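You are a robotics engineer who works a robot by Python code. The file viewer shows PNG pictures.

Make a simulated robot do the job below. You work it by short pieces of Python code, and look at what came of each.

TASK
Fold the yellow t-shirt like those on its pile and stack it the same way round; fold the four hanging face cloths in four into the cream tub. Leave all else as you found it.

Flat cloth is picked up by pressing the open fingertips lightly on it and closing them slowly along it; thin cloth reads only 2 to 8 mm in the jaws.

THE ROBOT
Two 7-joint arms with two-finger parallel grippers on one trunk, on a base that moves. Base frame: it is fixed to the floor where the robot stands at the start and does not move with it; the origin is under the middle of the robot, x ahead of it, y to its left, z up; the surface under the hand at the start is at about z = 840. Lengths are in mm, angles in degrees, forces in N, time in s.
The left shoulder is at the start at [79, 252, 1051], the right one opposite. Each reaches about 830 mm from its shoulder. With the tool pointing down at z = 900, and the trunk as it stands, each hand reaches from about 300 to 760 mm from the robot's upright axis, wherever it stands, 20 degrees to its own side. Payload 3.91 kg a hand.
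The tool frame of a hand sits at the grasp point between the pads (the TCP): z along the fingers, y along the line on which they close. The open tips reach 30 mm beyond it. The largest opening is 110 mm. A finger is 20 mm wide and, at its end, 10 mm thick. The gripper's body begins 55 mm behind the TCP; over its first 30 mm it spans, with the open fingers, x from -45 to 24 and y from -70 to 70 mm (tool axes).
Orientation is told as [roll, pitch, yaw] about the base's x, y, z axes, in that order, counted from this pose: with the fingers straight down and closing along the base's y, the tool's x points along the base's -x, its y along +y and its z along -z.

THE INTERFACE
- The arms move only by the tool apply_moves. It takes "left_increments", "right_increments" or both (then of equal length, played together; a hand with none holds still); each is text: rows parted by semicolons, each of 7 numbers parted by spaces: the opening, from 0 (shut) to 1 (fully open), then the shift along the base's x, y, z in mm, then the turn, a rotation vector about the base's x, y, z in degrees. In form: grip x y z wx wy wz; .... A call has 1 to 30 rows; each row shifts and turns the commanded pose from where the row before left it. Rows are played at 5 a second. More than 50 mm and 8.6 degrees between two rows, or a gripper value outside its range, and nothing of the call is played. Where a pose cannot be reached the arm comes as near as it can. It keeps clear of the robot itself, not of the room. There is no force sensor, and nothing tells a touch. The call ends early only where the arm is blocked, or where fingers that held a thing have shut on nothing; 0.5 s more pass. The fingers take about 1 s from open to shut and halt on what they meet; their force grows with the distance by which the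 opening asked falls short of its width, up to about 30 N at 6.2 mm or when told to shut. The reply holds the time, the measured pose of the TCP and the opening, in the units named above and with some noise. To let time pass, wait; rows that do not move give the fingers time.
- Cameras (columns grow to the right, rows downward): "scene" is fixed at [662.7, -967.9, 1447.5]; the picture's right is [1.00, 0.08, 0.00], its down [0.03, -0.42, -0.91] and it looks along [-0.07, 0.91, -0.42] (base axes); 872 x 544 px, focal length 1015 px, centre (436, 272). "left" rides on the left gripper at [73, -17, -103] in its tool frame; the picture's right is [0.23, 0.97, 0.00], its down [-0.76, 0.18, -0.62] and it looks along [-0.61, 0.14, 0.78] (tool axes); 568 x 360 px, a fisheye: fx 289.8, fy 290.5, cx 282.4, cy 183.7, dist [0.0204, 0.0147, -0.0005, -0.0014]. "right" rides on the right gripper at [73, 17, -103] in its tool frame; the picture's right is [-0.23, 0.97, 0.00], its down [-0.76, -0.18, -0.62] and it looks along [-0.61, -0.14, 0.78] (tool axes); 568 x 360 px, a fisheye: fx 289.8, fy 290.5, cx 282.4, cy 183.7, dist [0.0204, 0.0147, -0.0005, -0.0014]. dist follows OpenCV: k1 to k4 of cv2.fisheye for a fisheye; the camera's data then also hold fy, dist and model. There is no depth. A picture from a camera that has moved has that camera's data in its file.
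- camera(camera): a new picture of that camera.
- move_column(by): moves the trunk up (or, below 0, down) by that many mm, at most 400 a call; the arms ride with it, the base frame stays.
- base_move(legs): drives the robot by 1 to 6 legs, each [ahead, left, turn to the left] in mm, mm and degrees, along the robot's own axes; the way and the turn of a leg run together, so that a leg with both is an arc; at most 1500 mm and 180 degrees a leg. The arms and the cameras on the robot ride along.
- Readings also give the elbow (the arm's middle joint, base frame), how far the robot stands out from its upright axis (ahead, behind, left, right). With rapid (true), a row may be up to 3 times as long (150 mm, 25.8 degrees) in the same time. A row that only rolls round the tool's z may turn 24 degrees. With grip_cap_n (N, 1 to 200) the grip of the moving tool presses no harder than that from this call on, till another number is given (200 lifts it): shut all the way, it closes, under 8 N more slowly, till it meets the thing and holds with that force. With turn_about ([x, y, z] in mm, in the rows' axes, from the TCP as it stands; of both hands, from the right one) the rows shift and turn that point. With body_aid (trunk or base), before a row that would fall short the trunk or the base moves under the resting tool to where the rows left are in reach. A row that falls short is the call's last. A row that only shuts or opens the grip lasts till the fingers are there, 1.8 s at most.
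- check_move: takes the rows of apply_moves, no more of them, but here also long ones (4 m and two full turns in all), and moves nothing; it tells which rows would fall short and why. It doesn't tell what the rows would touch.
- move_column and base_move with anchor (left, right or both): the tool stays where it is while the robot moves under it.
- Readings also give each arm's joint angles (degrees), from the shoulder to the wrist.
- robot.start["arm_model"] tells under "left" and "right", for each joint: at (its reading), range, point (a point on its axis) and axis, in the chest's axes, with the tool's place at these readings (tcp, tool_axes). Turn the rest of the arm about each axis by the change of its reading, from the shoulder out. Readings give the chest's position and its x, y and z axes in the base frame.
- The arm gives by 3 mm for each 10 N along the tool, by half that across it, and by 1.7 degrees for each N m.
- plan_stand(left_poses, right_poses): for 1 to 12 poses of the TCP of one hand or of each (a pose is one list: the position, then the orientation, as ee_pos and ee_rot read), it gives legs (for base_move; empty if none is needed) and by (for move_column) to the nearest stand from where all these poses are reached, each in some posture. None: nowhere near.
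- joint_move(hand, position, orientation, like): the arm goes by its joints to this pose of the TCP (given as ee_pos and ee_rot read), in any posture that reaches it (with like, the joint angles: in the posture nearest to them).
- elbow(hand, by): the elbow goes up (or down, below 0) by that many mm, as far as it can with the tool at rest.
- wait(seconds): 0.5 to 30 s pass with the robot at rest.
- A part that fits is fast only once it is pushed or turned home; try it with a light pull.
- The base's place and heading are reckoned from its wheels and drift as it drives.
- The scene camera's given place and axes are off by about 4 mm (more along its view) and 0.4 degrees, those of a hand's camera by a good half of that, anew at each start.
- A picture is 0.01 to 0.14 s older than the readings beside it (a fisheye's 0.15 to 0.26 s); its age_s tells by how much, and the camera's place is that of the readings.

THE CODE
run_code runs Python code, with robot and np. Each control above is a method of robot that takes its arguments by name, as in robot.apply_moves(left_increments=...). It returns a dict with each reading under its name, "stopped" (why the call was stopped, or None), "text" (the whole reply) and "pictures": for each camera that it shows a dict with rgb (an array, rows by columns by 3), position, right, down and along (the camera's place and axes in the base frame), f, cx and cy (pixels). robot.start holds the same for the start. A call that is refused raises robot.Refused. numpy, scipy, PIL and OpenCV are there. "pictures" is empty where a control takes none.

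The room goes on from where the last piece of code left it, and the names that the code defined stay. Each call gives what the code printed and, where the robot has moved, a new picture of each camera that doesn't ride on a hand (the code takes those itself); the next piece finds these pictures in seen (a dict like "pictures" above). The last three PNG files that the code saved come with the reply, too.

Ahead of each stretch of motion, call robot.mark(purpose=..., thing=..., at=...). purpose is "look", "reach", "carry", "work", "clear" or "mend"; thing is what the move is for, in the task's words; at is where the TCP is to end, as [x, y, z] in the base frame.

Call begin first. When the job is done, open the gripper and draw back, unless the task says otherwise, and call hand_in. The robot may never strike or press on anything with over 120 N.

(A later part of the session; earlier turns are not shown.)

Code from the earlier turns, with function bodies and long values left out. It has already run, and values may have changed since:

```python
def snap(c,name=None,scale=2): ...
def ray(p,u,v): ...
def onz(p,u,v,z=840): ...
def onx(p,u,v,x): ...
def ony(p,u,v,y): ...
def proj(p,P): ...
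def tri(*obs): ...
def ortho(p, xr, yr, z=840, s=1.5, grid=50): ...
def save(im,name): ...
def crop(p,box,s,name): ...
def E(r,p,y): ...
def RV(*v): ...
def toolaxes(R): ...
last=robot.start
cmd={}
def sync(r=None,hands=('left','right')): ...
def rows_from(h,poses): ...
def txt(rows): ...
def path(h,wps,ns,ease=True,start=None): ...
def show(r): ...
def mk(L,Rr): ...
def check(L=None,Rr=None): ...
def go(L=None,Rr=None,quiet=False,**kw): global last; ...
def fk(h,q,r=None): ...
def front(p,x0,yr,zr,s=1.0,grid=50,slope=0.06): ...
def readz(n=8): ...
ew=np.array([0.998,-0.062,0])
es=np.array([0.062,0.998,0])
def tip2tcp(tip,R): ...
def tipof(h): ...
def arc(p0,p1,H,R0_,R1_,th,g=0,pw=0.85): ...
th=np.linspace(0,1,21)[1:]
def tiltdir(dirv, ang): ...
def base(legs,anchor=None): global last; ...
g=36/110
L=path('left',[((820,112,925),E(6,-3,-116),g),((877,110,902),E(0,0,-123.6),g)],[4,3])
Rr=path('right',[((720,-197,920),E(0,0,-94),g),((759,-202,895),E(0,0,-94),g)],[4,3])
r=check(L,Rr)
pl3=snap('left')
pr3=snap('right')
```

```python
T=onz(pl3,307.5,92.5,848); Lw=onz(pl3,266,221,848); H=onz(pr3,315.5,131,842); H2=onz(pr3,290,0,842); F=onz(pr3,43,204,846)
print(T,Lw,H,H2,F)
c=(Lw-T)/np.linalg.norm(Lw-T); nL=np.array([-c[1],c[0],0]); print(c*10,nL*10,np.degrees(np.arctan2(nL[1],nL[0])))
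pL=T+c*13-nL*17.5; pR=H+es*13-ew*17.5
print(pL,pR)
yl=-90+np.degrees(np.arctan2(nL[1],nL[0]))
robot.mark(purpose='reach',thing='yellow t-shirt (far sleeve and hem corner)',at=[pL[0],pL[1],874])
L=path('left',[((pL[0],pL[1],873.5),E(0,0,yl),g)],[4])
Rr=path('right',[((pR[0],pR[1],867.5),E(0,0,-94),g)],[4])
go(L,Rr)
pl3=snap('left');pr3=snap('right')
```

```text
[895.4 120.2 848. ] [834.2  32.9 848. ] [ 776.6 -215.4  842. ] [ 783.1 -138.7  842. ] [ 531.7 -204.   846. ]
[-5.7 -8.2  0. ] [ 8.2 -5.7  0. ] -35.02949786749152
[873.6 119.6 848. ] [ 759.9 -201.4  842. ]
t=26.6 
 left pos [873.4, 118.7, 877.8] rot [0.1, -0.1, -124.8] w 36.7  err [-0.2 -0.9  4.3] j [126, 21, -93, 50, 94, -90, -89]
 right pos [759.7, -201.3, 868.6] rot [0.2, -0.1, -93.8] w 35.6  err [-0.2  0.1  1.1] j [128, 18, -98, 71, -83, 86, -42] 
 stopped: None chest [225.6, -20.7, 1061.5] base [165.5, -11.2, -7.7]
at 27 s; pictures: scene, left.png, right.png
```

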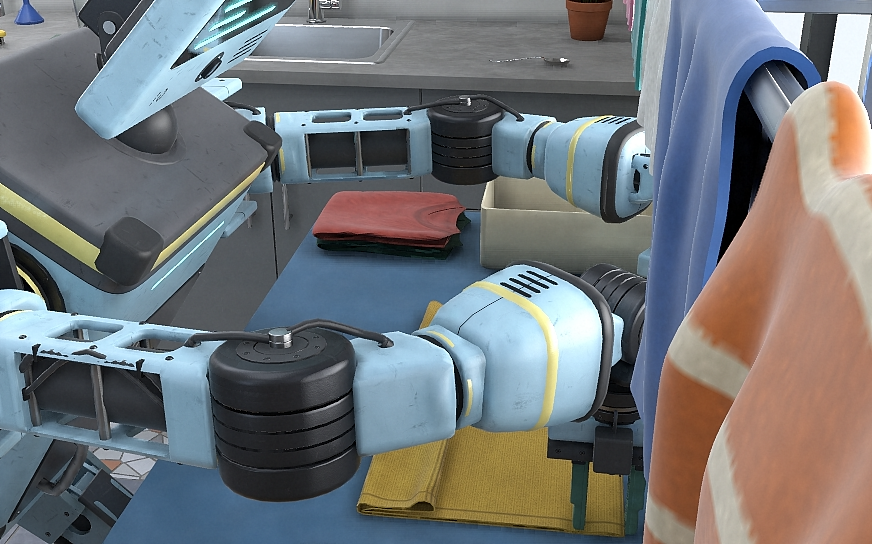

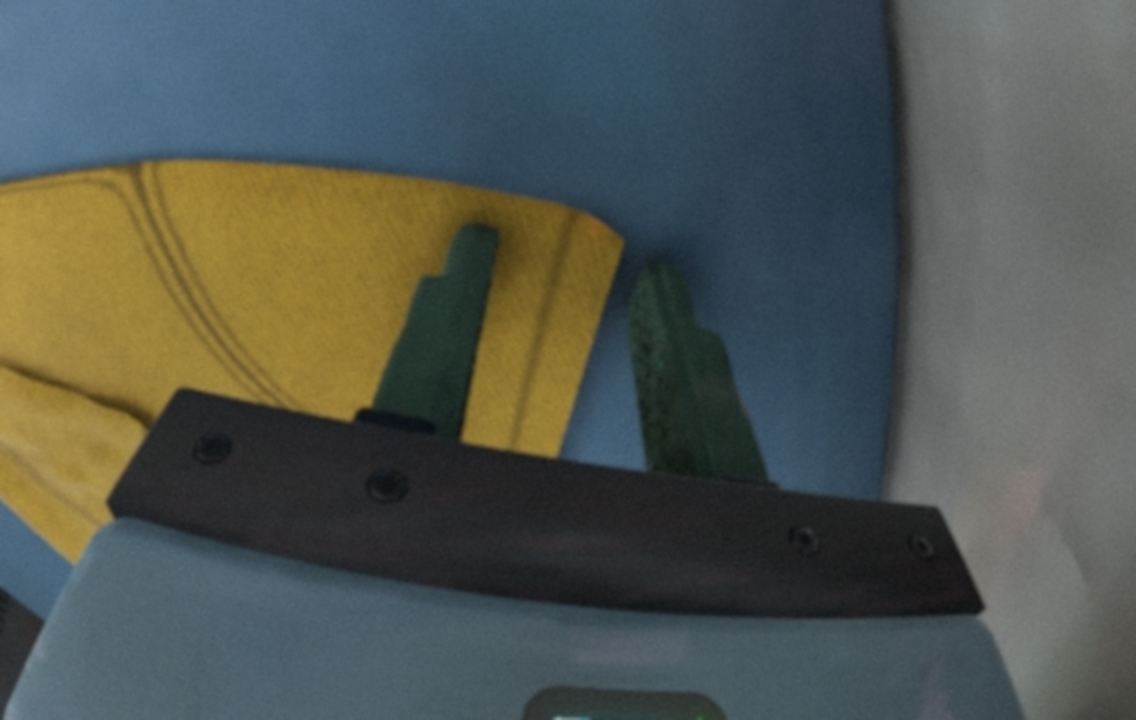

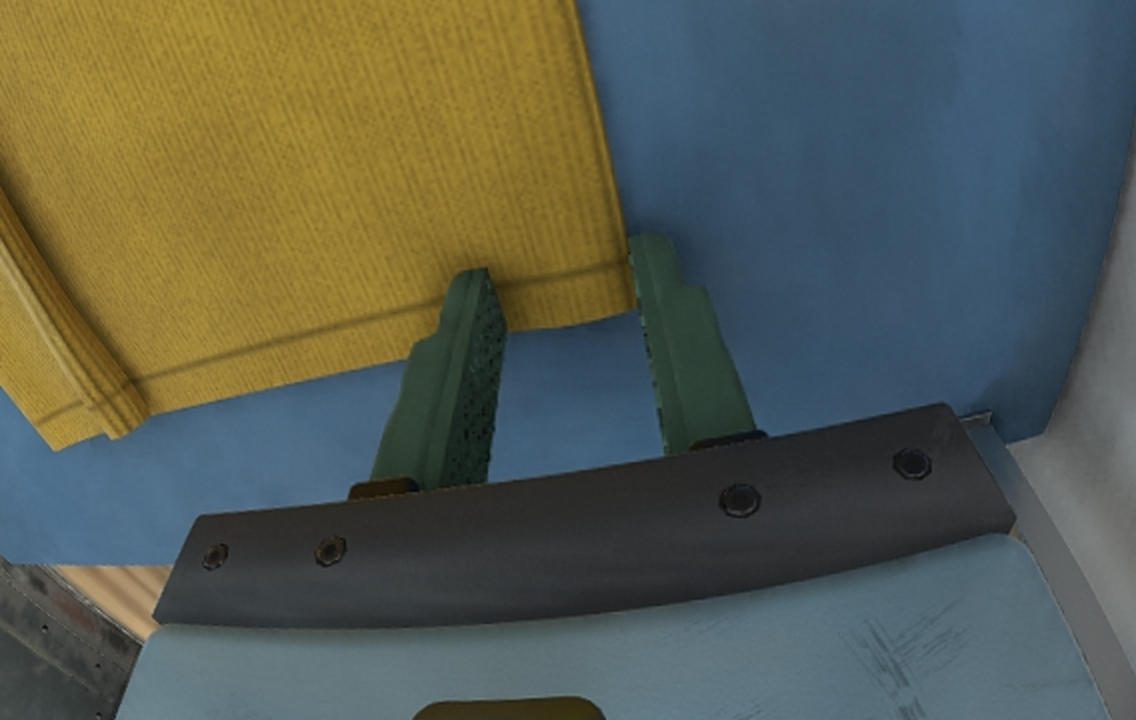

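```python
def pinch_rows(h,shift,z,n=8):
    p0=cmd[h][0].copy(); R=cmd[h][1]; g0=cmd[h][2]; out=[]
    for i in range(1,n+2):
        p=p0+np.asarray(shift)*min(i/n,1); p[2]=z
        out.append((p,R,g0*(1-(i-1)/n)))
    return out+[out[-1]]
robot.mark(purpose='work',thing='yellow t-shirt (pinch far side)',at=(cmd['left'][0]-nL*15).tolist())
r=go(pinch_rows('left',-nL*15,875.8),pinch_rows('right',-ew*15,866.8))
pl3=snap('left');pr3=snap('right')
```

```text
t=29.2 
 left pos [861.5, 128.4, 878.0] rot [0.1, -0.3, -125.1] w 2.9  err [0.2 0.2 2.2] j [126, 25, -93, 56, 94, -90, -86]
 right pos [745.4, -200.4, 868.5] rot [0.1, -0.2, -94.1] w 3.5  err [0.5 0.  1.7] j [129, 20, -98, 76, -83, 86, -39] 
 stopped: None chest [225.9, -20.5, 1061.3] base [165.5, -11.1, -7.7]
at 29 s; pictures: scene, left.png, right.png
```

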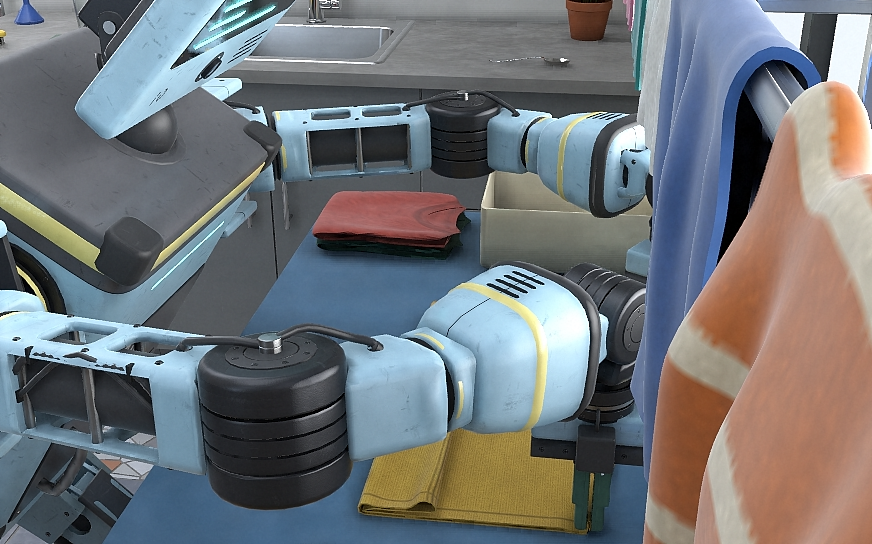

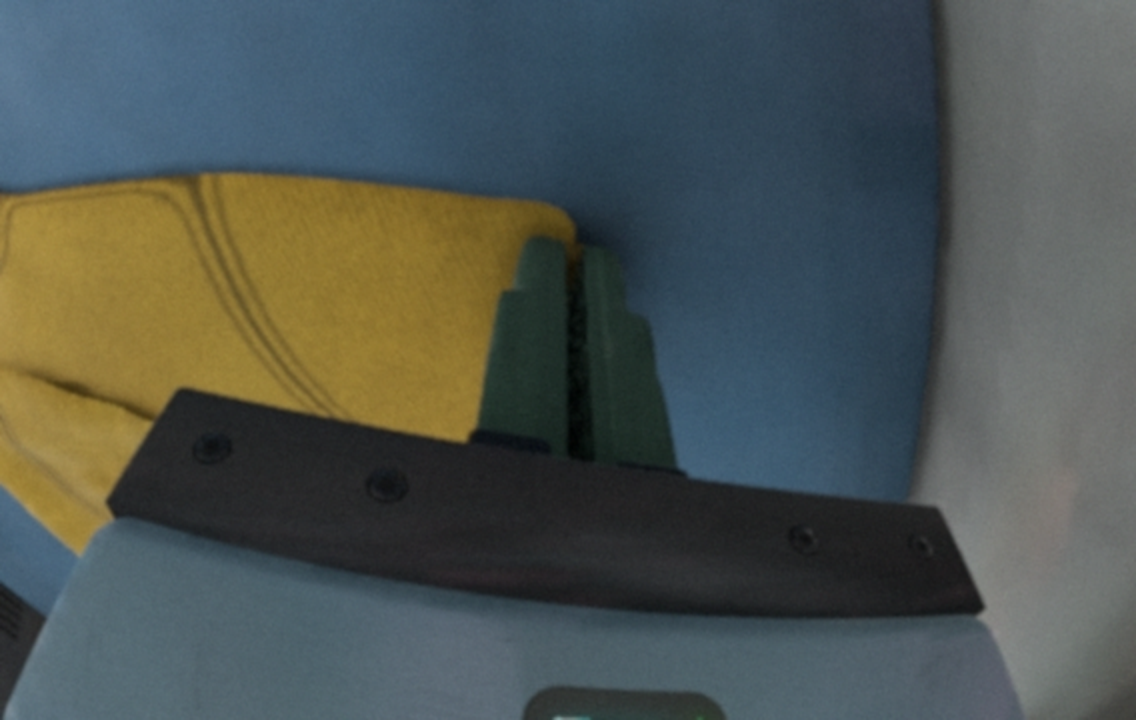

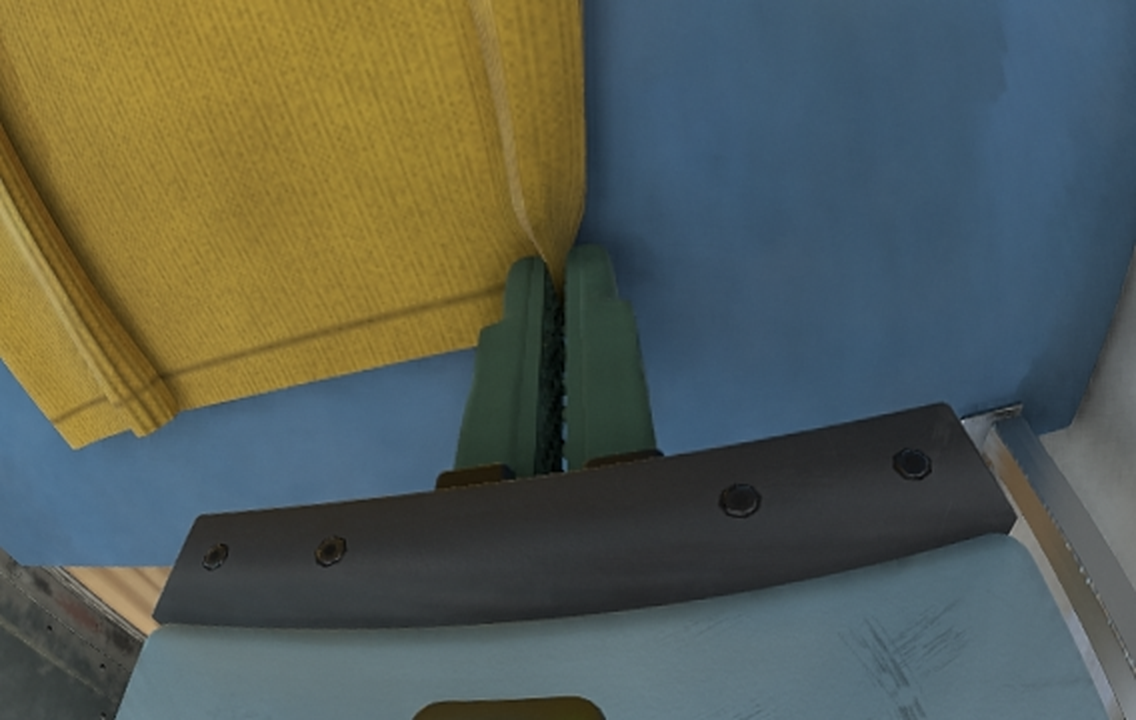

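```python
l0=tipof('left'); l0[2]=848; r0=tipof('right'); r0[2]=838.6
l1=l0-ew*265+[0,0,17]; r1=r0-ew*73+[0,0,16]
RL1=RV(0,-22,0)*E(0,0,-64); RR1=RV(0,-25,0)*E(0,0,-94)
AL=arc(l0,l1,100,cmd['left'][1],RL1,th); AR=arc(r0,r1,32,cmd['right'][1],RR1,th)
for p,R,_ in AL[:12:2]: print((p-190*toolaxes(R)[:,2]).round(),end=' ')
check(AL,AR)
robot.mark(purpose='work',thing='yellow t-shirt (fold far side in)',at=AL[-1][0].tolist())
go(AL,AR)
pl3=snap('left');pr3=snap('right')
```

```text
[ 859.  129. 1089.] [ 840.  132. 1120.] [ 805.  137. 1145.] [ 758.  143. 1162.] [ 708.  147. 1171.] [ 666.  149. 1171.] left hand would fall short: row 20 (row 20: joint 4 at its end (1 is at the shoulder); short by 11.0 mm and 0.0 degrees; the last pose is in reach with the trunk moved by 50.0 mm; with body_aid the robot looks for a place from which the rows are in reach)
t=33.7 
 left pos [589.2, 143.9, 902.6] rot [19.7, -9.2, -65.8] w 2.6  err [ 3.6 -0.8  9.8] j [136, 55, -97, 144, 76, -89, 33]
 right pos [659.5, -196.1, 881.8] rot [24.7, 1.8, -93.6] w 3.3  err [ 0.1 -0.2  0. ] j [134, 36, -102, 118, -109, 74, -7] 
 stopped: None chest [226.4, -20.5, 1061.0] base [165.5, -11.1, -7.7]
at 34 s; pictures: scene, left.png, right.png
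```

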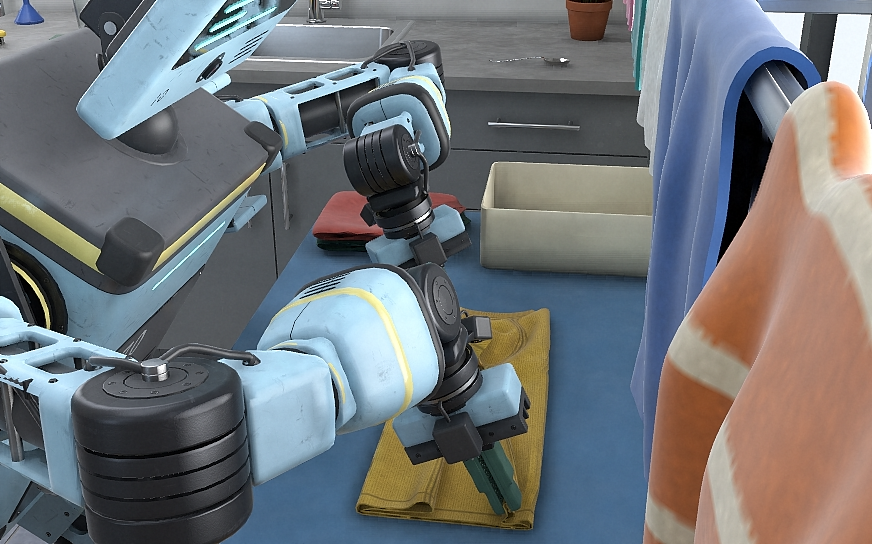

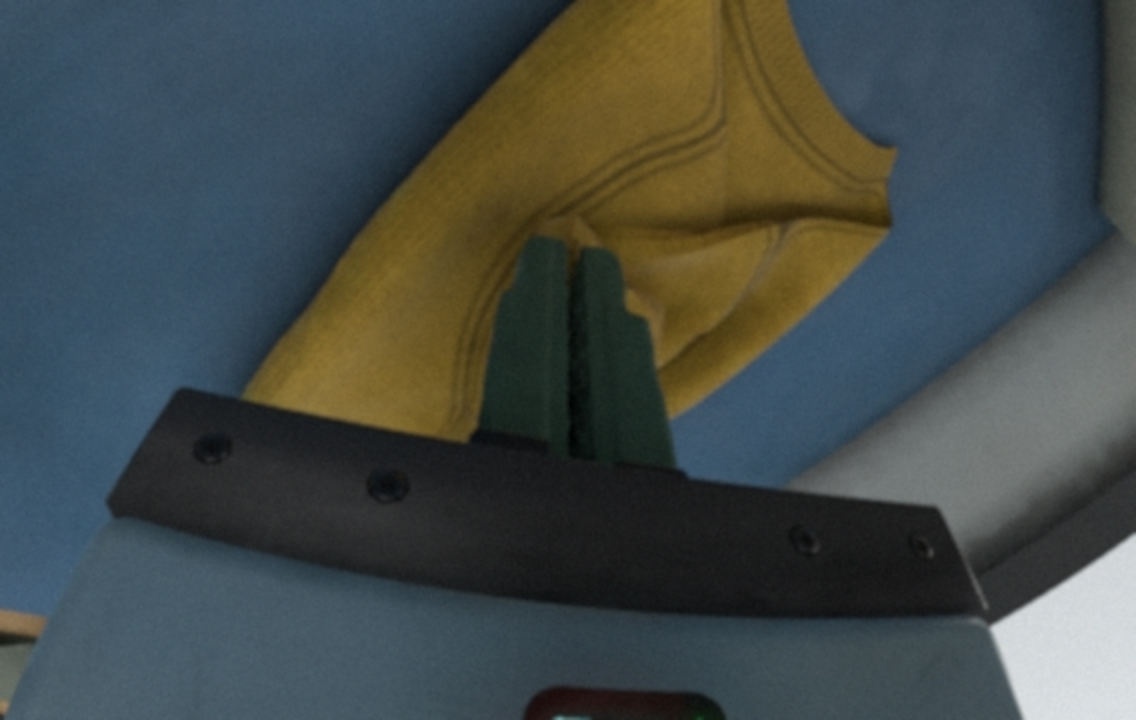

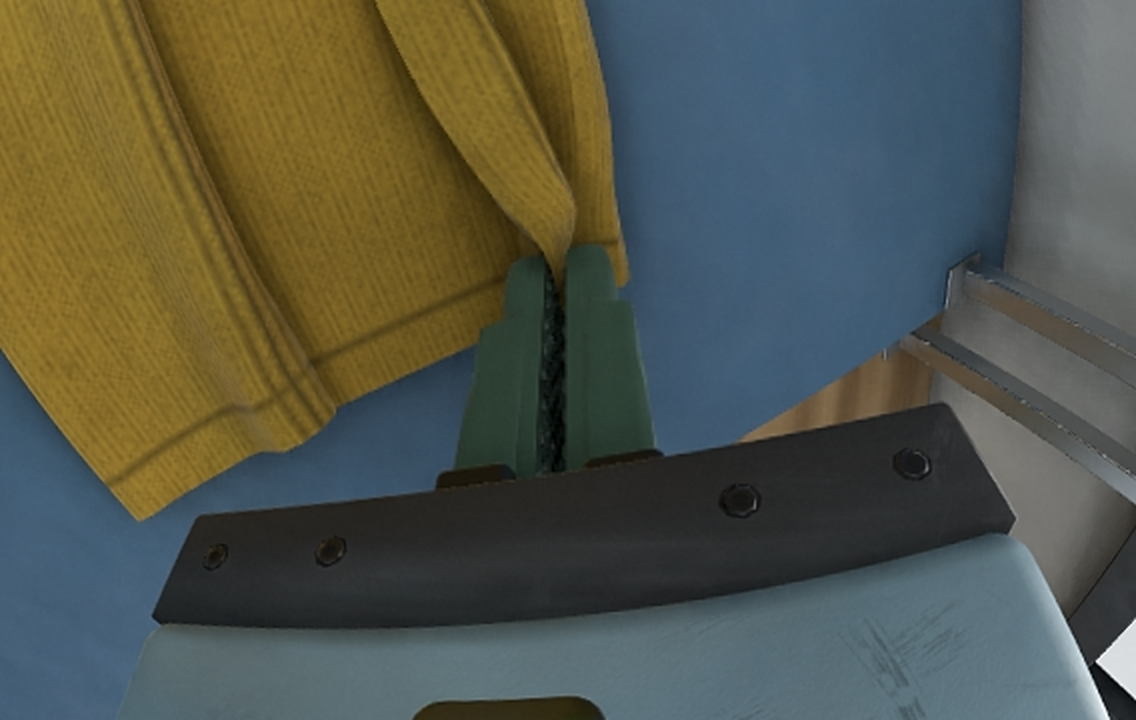

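```python
print(last['text'][-400:])
def ok(L=None,Rr=None):
    n=max(len(L or []),len(Rr or []))
    r=robot.check_move(**mk(L[:30] if L else None,Rr[:30] if Rr else None))
    if 'every row is in reach' not in r['text']: print(r['text']); raise RuntimeError('not in reach')
oldcmd=cmd['left'][0].copy()
sync(last,['left'])
tl=tipof('left'); tr=tipof('right')
aL3=-np.array([np.cos(np.radians(26)),np.sin(np.radians(26)),0])
Ra=RV(0,-10,0)*E(0,0,-64); Rb=E(0,0,-64); RRa=E(0,0,-94)
L=path('left',[(tip2tcp([tl[0],tl[1],868],Ra),Ra,0)],[3],ease=False)
ok(L); go(L,None)
```

```text
9.0, 1100.9]
left joints allow a turn about the tool's z of: [200.0, -140.0]
right joints allow a turn about the tool's z of: [200.0, -170.0]
trunk travel left (down, up): [-312.0, 202.0]
robot x, y, heading: [165.5, -11.1, -7.7]
stands out: [540.0, 310.0, 580.0, 490.0]
chest position: [226.4, -20.5, 1061.0]
chest axes: [[0.831, -0.1157, -0.5442], [0.1379, 0.9904, 0.0001], [0.539, -0.0751, 0.839]]
t=34.9 
 left pos [595.2, 143.5, 897.5] rot [9.0, -4.5, -64.5] w 2.6  err [ 0.1 -0.4 -0. ] j [135, 55, -96, 136, 88, -88, 24]
 right pos [659.8, -196.1, 881.5] rot [24.7, 1.8, -93.6] w 3.3  err [ 0.4 -0.2 -0.3] j [134, 36, -102, 118, -109, 74, -7] 
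 stopped: None chest [226.6, -20.4, 1060.9] base [165.5, -11.1, -7.7]
at 35 s; pictures: scene
```

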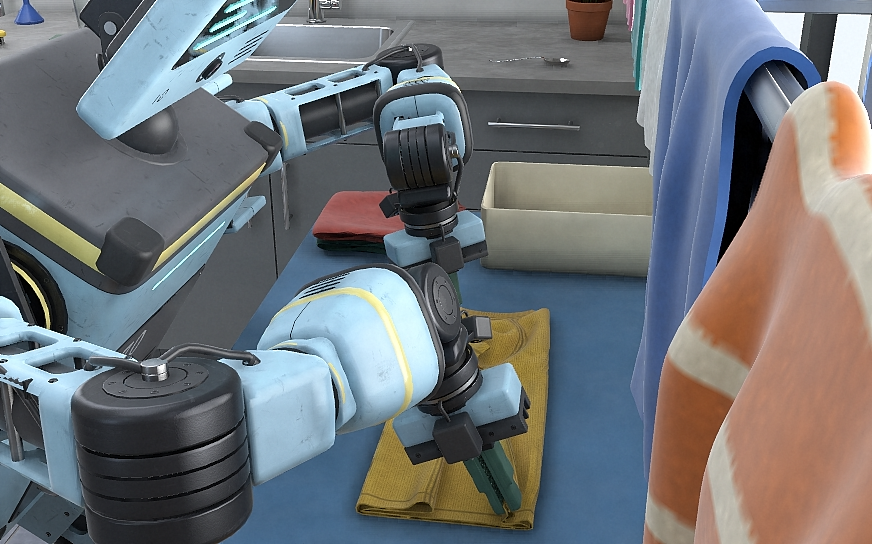

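```python
tl=tipof('left'); tr=tipof('right')
Rb=E(0,0,-64); Rc=tiltdir(aL3,12)*E(0,0,-64)
L=path('left',[(tip2tcp(tl+16*aL3+[0,0,-1],Rb),Rb,30/110),(tip2tcp(tl+52*aL3+[0,0,-1],Rc),Rc,None),(tip2tcp(tl+45*aL3+[0,0,70],Rc),Rc,36/110)],[3,4,3],ease=False)
Rd=RV(0,-12,0)*E(0,0,-94)
Rr=path('right',[(tip2tcp(tr-18*ew+[0,0,1],Rd),Rd,30/110),(tip2tcp(tr-58*ew+[0,0,1],RRa),RRa,None),(tip2tcp(tr-66*ew+[0,10,75],RRa),RRa,36/110)],[3,4,3],ease=False)
ok(L,Rr)
robot.mark(purpose='clear',thing='yellow t-shirt (smooth the far flap and lift off)',at=L[-1][0].tolist())
go(L,Rr)
pl3=snap('left');pr3=snap('right')
```

```text
t=39.0 
 left pos [565.5, 127.2, 967.6] rot [-12.0, 0.0, -64.3] w 34.5  err [0.1 0.3 0.3] j [138, 53, -88, 125, 118, -93, 18]
 right pos [605.9, -182.0, 958.9] rot [0.0, -0.1, -94.2] w 36.1  err [-0.3 -0.2 -0.7] j [142, 32, -95, 109, -73, 90, -17] 
 stopped: None chest [226.6, -20.4, 1059.8] base [165.6, -11.1, -7.7]
at 39 s; pictures: scene, left.png, right.png
```

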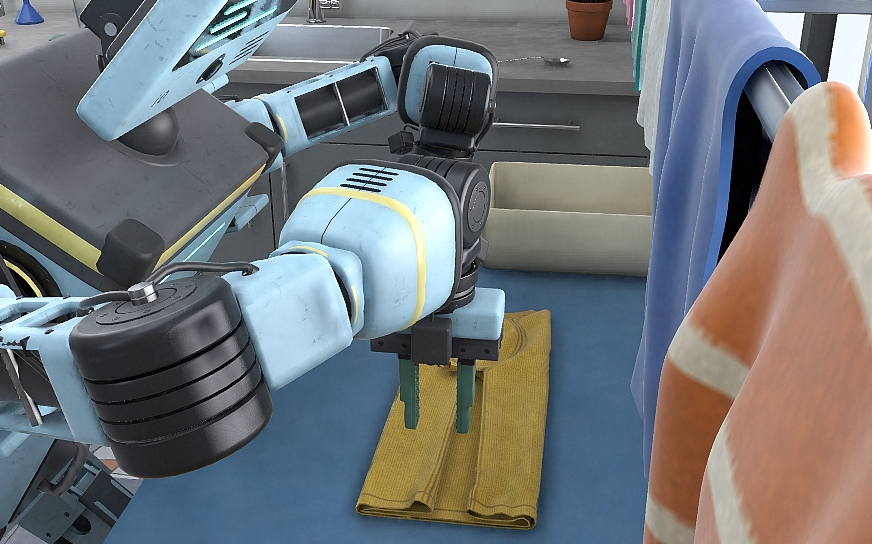

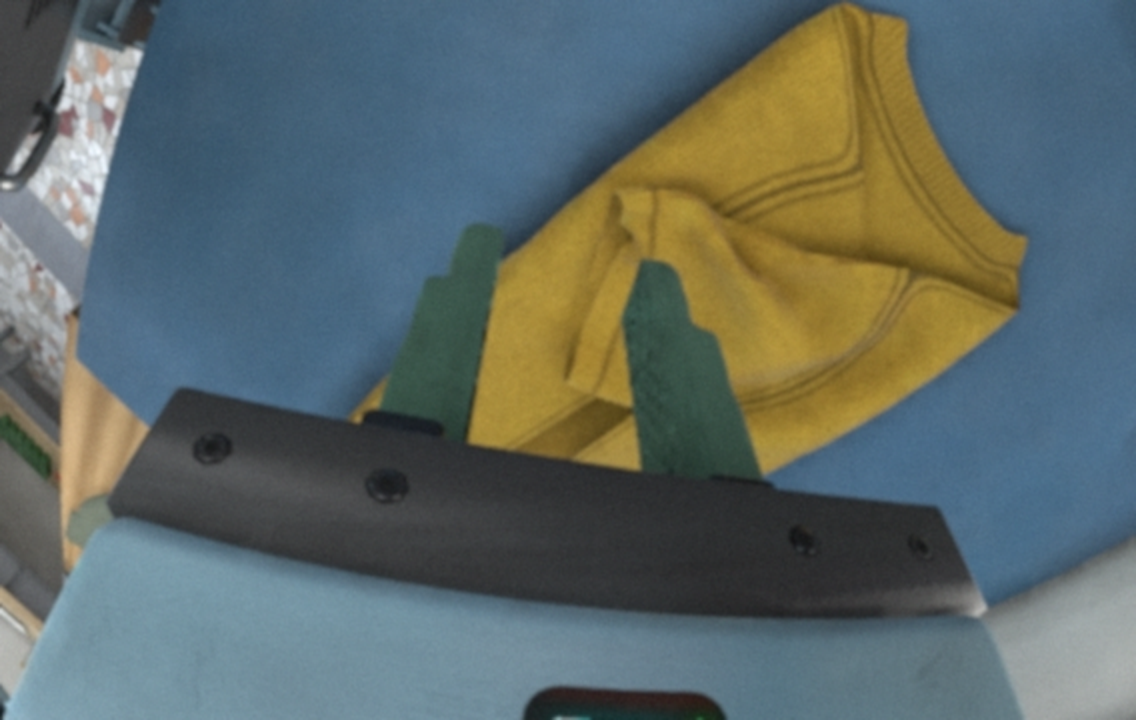

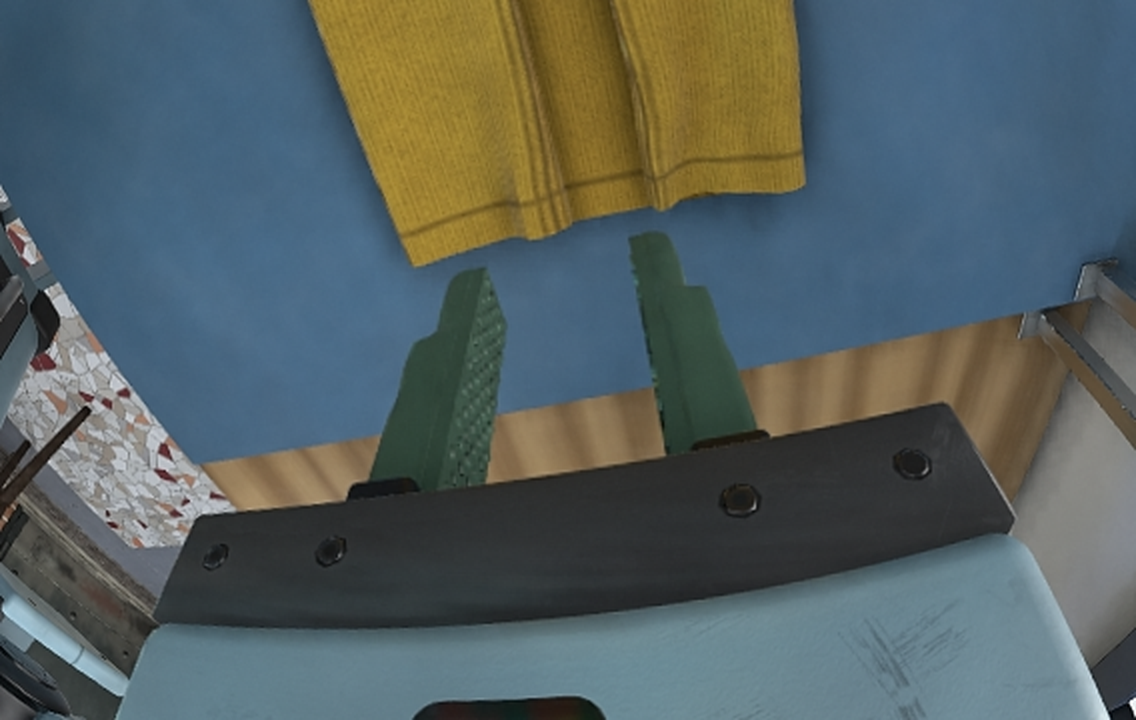

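```python
ps3=robot.camera(camera='scene')['pictures']['scene']
save(np.vstack([ortho(pl3,(480,800),(-260,300),z=853,s=2.4),ortho(ps3,(480,800),(-260,300),z=848,s=2.4)]),'o.png')
for n,uv in dict(nearsh=(422,2),neck1=(453,9),neck2=(514,118),farsh=(509,156)).items(): print(n,onz(pl3,*uv,852))
for n,uv in dict(h1=(207,133.5),h2=(402.5,94)).items(): print(n,onz(pr3,*uv,846))
crop(ps3,(340,290,570,544),5,'c.png')
```

```text
nearsh [574.3 234.5 852. ]
neck1 [593.  248.8 852. ]
neck2 [696.4 239.  852. ]
farsh [726.1 217.6 852. ]
h1 [ 532.4 -202.5  846. ]
h2 [ 699.  -214.3  846. ]
at 39 s; pictures: o.png, c.png
```

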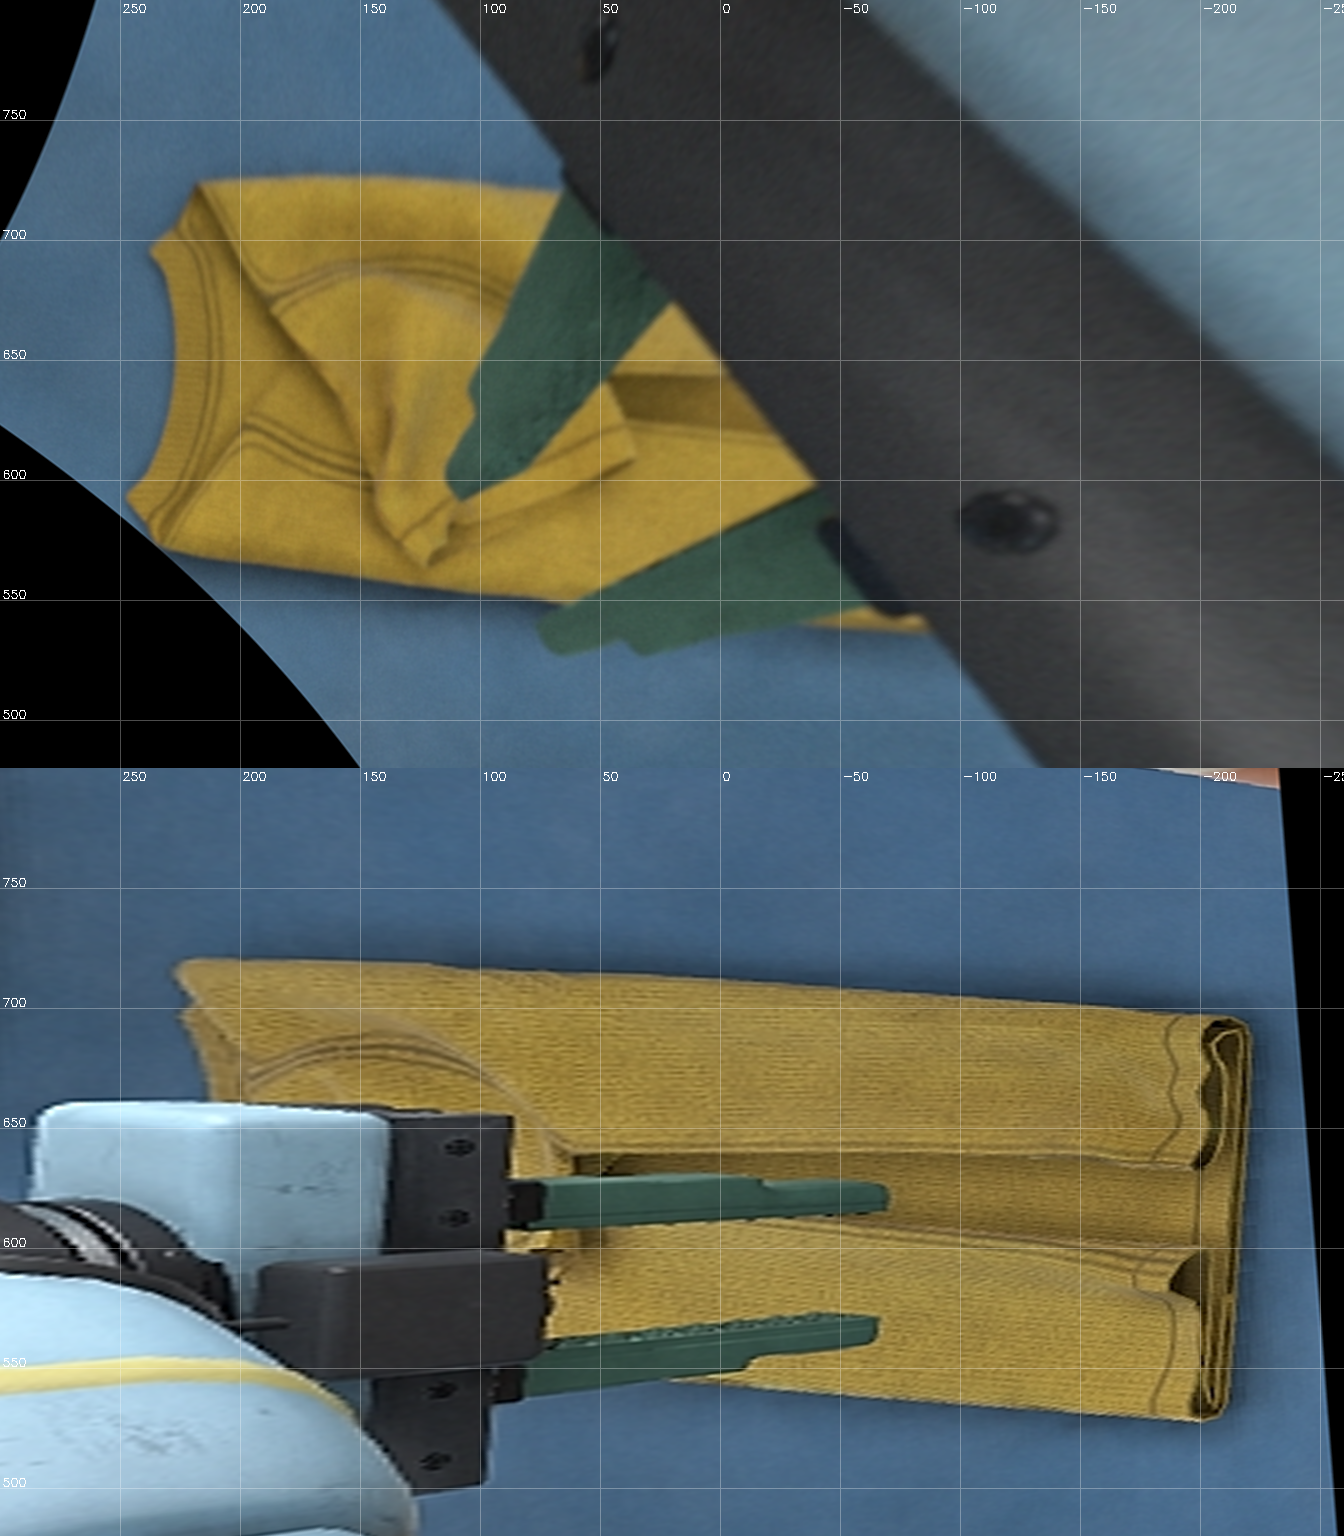

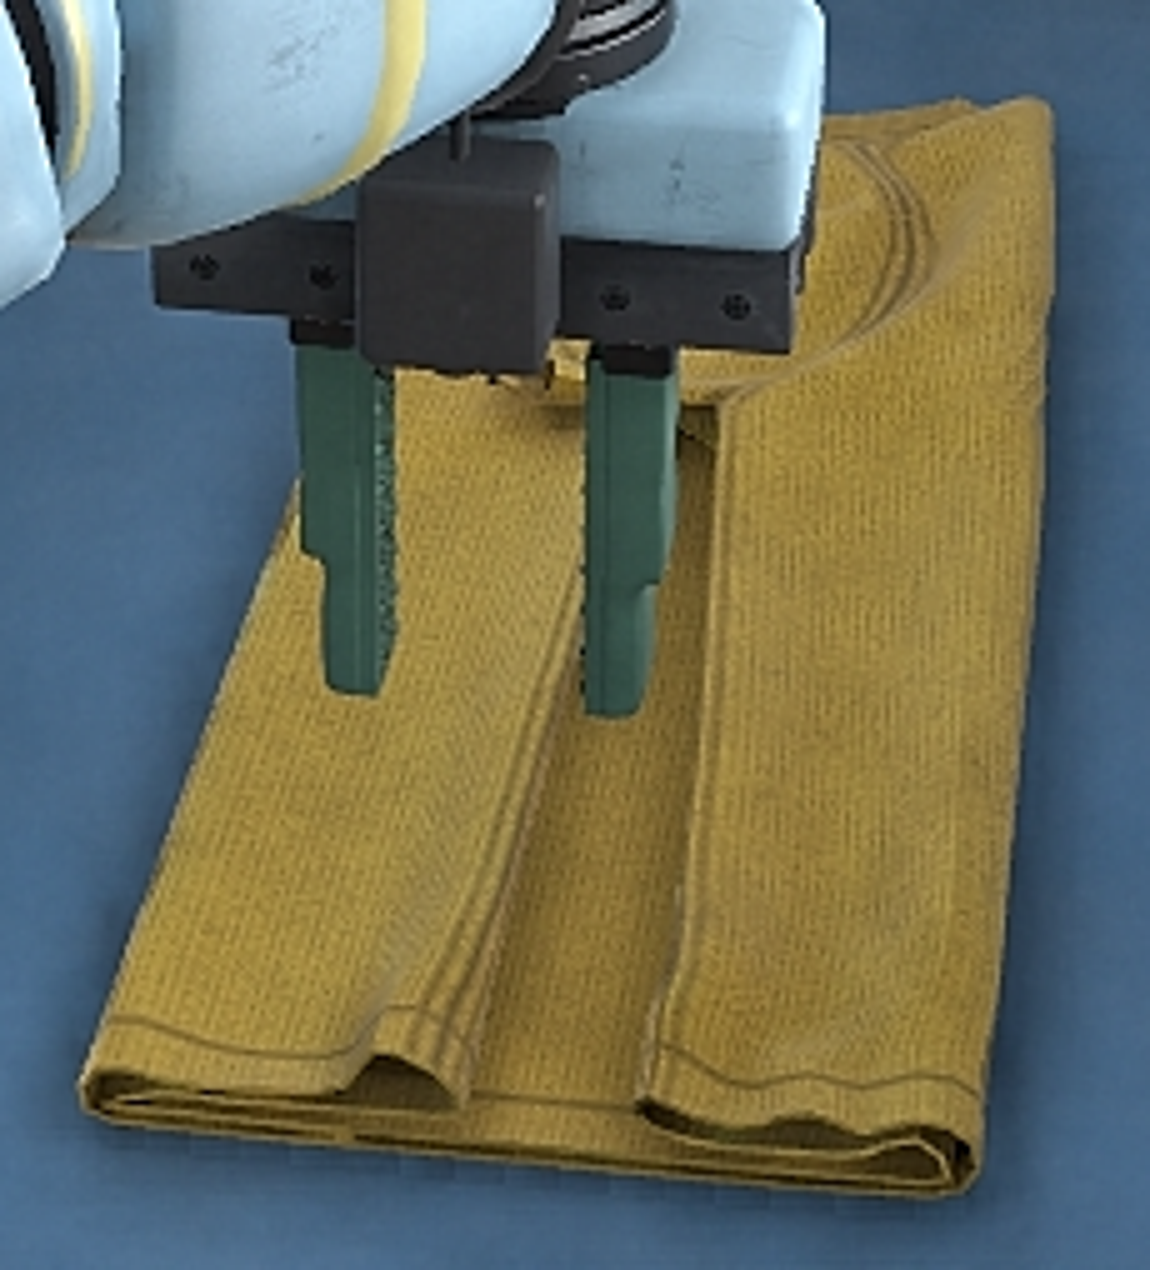

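```python
def P(tip,R,g): return (tip2tcp(tip,R),R,g)
def chk(L,Rr):
    r=robot.check_move(**mk(L,Rr)); return r['text']
g=36/110
es=np.array([0.066,0.998,0]); ew=np.array([0.998,-0.066,0])
hN=np.array([532.4,-202.5,0]); hF=np.array([699,-214.3,0])
def trial(tl,tr,yl,yr,H=150,endroll=(10,10),midroll=(0,0),tle=None,tre=None):
    tle=tl if tle is None else tle; tre=tr if tre is None else tre
    Z=RV(0,0,-4)
    RL=Z*RV(0,tl,0)*E(0,0,yl); RR=Z*RV(0,tr,0)*E(0,0,yr)
    a=hF-ew*16+es*17+[0,0,846]; b=hN+ew*16+es*17+[0,0,839]
    L=[P((650,50,930),E(0,0,(yl-64)/2),g),P(a+[0,0,40],RL,g),P(a,RL,g)]
    Rr=[P((570,-190,910),E(0,0,(yr-94)/2),g),P(b+[0,0,40],RR,g),P(b,RR,g)]
    for t in np.linspace(0,1,9)[1:]:
        u=(1-np.cos(np.pi*t))/2; s=np.sin(np.pi*t)
        off=es*(370*u)+[0,0,H*s+25*u]
        L.append(P(a+off,Z*RV(-endroll[0]*u-midroll[0]*s,0,0)*RV(0,tl+(tle-tl)*u,0)*E(0,0,yl),0))
        Rr.append(P(b+off,Z*RV(-endroll[1]*u-midroll[1]*s,0,0)*RV(0,tr+(tre-tr)*u,0)*E(0,0,yr),0))
    return L,Rr
for args in [(5,-15,-180,-180),(5,-15,-180,0),(0,-20,-180,0),(10,-10,-180,0),(5,-15,0,0)]:
    print(args,chk(*trial(*args)))
```

```text
(5, -15, -180, -180) right hand would fall short: row 8, 9, 10, 11 (row 8: the arm would meet the robot's body; short by 9.0 mm and 0.0 degrees; no clear posture reaches the last pose from here; it does with the base 0.0 mm ahead and 100.0 to the left and the trunk moved by 150.0; with body_aid the robot looks for a place from which the rows are in reach)
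(5, -15, -180, 0) right hand would fall short: row 8, 9, 10, 11 (row 8: the arm would meet the robot's body; short by 12.0 mm and 0.0 degrees; no clear posture reaches the last pose from here; it does with the base 0.0 mm ahead and 100.0 to the left and the trunk moved by 150.0; with body_aid the robot looks for a place from which the rows are in reach)
(0, -20, -180, 0) right hand would fall short: row 8, 9, 10, 11 (row 8: the arm would meet the robot's body; short by 12.0 mm and 0.0 degrees; no clear posture reaches the last pose from here; it does with the base 0.0 mm ahead and 100.0 to the left and the trunk moved by 150.0; with body_aid the robot looks for a place from which the rows are in reach)
(10, -10, -180, 0) left hand would fall short: row 2 (row 2: the arm would meet the robot's body; short by 5.0 mm and 1.0 degrees; another posture of the arm reaches the last pose; with body_aid the robot looks for a place from which the rows are in reach)
right hand would fall short: row 8, 9, 10, 11 (row 8: the arm would meet the robot's body; short by 15.0 mm and 0.0 degrees; no clear posture reaches the last pose from here; it does with the base 0.0 mm ahead and 100.0 to the left and the trunk moved by 150.0; with body_aid the robot looks for a place from which the rows are in reach)
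(5, -15, 0, 0) right hand would fall short: row 8, 9, 10, 11 (row 8: the arm would meet the robot's body; short by 12.0 mm and 0.0 degrees; no clear posture reaches the last pose from here; it does with the base 0.0 mm ahead and 100.0 to the left and the trunk moved by 150.0; with body_aid the robot looks for a place from which the rows are in reach)
at 39 s; pictures: scene
```

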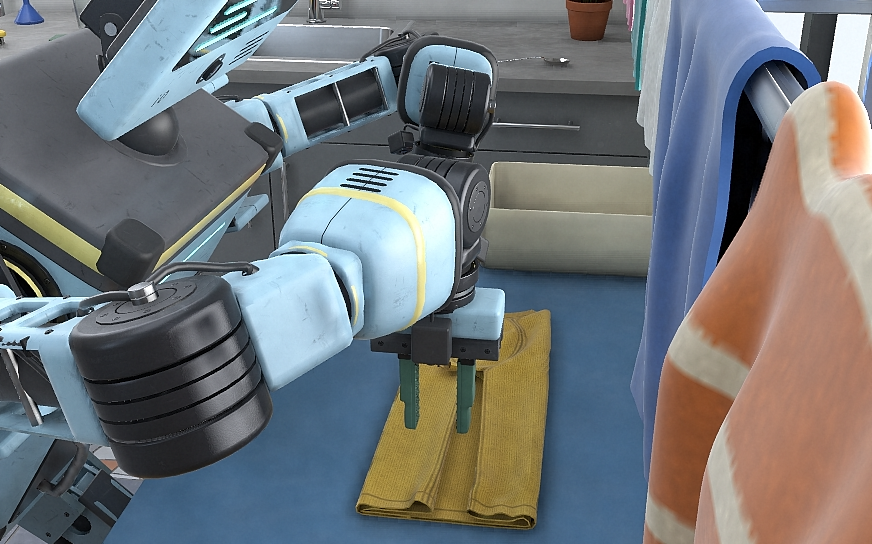

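```python
for kw in [dict(tl=5,tr=-12,yl=-180,yr=-180,endroll=(20,-35),tre=0),dict(tl=5,tr=-12,yl=-180,yr=-180,endroll=(20,-45),tre=0,H=120),dict(tl=5,tr=-12,yl=-180,yr=-180,endroll=(20,-20),tre=5,tle=10)]:
    print(kw,chk(*trial(**kw))[:260])
def trialB(tl,tr,yl,yr,H=150,endroll=(10,10),midroll=(0,0),tle=None,tre=None):
    tle=tl if tle is None else tle; tre=tr if tre is None else tre
    Z=RV(0,0,-4)
    RL=Z*RV(0,tl,0)*E(0,0,yl); RR=Z*RV(0,tr,0)*E(0,0,yr)
    b=hF-ew*16+es*17+[0,0,839]; a=hN+ew*16+es*17+[0,0,846]
    L=[P((560,0,930),E(0,0,(yl-64)/2),g),P(a+[0,0,40],RL,g),P(a,RL,g)]
    Rr=[P((680,-200,910),E(0,0,(yr-94)/2),g),P(b+[0,0,40],RR,g),P(b,RR,g)]
    for t in np.linspace(0,1,9)[1:]:
        u=(1-np.cos(np.pi*t))/2; s=np.sin(np.pi*t)
        off=es*(370*u)+[0,0,H*s+25*u]
        L.append(P(a+off,Z*RV(-endroll[0]*u-midroll[0]*s,0,0)*RV(0,tl+(tle-tl)*u,0)*E(0,0,yl),0))
        Rr.append(P(b+off,Z*RV(-endroll[1]*u-midroll[1]*s,0,0)*RV(0,tr+(tre-tr)*u,0)*E(0,0,yr),0))
    return L,Rr
for kw in [dict(tl=-10,tr=10,yl=0,yr=-180,endroll=(10,-25),tre=-5,tle=-15),dict(tl=-5,tr=15,yl=0,yr=-180,endroll=(20,-30),tre=-5,tle=-15),dict(tl=-15,tr=5,yl=0,yr=-180,endroll=(0,-20),tre=-10,tle=-20)]:
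    print('B',kw,chk(*trialB(**kw))[:500])
```

```text
{'tl': 5, 'tr': -12, 'yl': -180, 'yr': -180, 'endroll': (20, -35), 'tre': 0} every row is in reach
{'tl': 5, 'tr': -12, 'yl': -180, 'yr': -180, 'endroll': (20, -45), 'tre': 0, 'H': 120} every row is in reach
{'tl': 5, 'tr': -12, 'yl': -180, 'yr': -180, 'endroll': (20, -20), 'tre': 5, 'tle': 10} right hand would fall short: row 10, 11 (row 10: the arm would meet the robot's body; short by 20.0 mm and 1.0 degrees; no clear posture reaches the last pose from here; it does with the base 71.0 mm ahead and 71.0 to the left; it does with the tool turned by 
B {'tl': -10, 'tr': 10, 'yl': 0, 'yr': -180, 'endroll': (10, -25), 'tre': -5, 'tle': -15} left hand would fall short: row 11 (row 11: joint 4 at its end (1 is at the shoulder); short by 49.0 mm and 0.0 degrees; the last pose is in reach with the trunk moved by -100.0 mm; with body_aid the robot looks for a place from which the rows are in reach)
right hand would fall short: row 9, 10, 11 (row 9: the arm would meet the robot's body; short by 22.0 mm and 2.0 degrees; no clear posture reaches the last pose from here; it does with the base 71.0 mm ahead and 71.0 to the left; it does with
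B {'tl': -5, 'tr': 15, 'yl': 0, 'yr': -180, 'endroll': (20, -30), 'tre': -5, 'tle': -15} left hand would fall short: row 11 (row 11: joint 4 at its end (1 is at the shoulder); short by 48.0 mm and 0.0 degrees; the last pose is in reach with the trunk moved by 50.0 mm; with body_aid the robot looks for a place from which the rows are in reach)
B {'tl': -15, 'tr': 5, 'yl': 0, 'yr': -180, 'endroll': (0, -20), 'tre': -10, 'tle': -20} left hand would fall short: row 10, 11 (row 10: joint 4 at its end (1 is at the shoulder); short by 29.0 mm and 0.0 degrees; the last pose is in reach with the trunk moved by -150.0 mm; with body_aid the robot looks for a place from which the rows are in reach)
right hand would fall short: row 9, 10, 11 (row 9: the arm would meet the robot's body; short by 31.0 mm and 2.0 degrees; no clear posture reaches the last pose from here; it does with the base 0.0 mm ahead and 100.0 to the left; it does
at 39 s; pictures: scene
```

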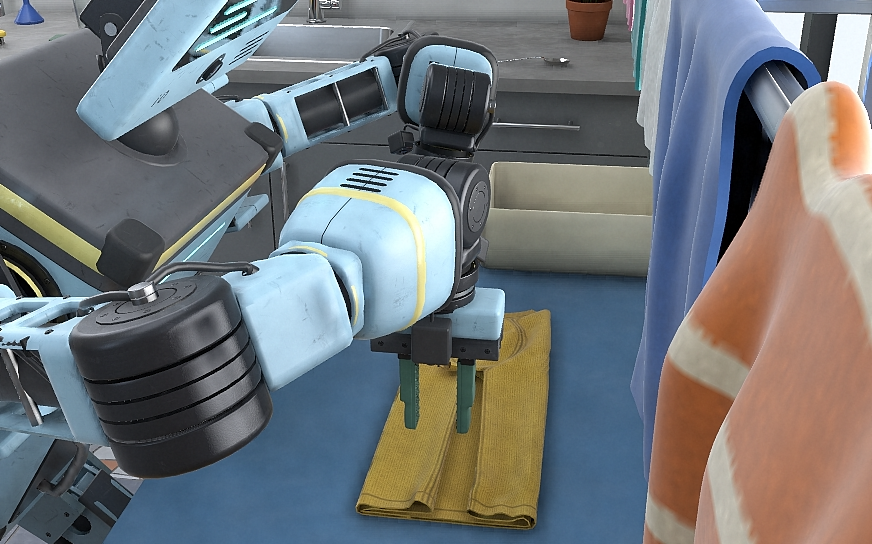

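```python
Z4=RV(0,0,-4); g=40/110
RL=Z4*RV(0,6,0)*E(0,0,-180); RR=Z4*RV(0,-12,0)*E(0,0,-180)
a=hF-ew*17+es*19+[0,0,846]; b=hN+ew*17+es*19+[0,0,841]
L=path('left',[P((665,-20,940),RV(0,5,0)*E(0,0,-125),g),P(a+[0,5,45],RL,g)],[8,8])
Rr=path('right',[P((560,-195,915),RV(0,-8,0)*E(0,0,-140),g),P(b+[0,0,45],RR,g)],[7,7])
ok(L,Rr)
robot.mark(purpose='reach',thing='yellow t-shirt (hem corners)',at=L[-1][0].tolist())
go(L,Rr)
pl3=snap('left');pr3=snap('right')
```

```text
t=42.5 
 left pos [686.1, -188.7, 920.3] rot [0.1, -6.3, 175.9] w 40.5  err [-0.3  0.7 -0.5] j [128, -11, -86, 52, 97, -98, -112]
 right pos [544.3, -184.3, 914.6] rot [0.2, 12.1, 176.2] w 38.9  err [-0.1 -0.1 -0.7] j [145, 36, -103, 132, -88, 79, 91] 
 stopped: None chest [226.3, -20.1, 1061.0] base [165.5, -11.1, -7.7]
at 43 s; pictures: scene, left.png, right.png
```

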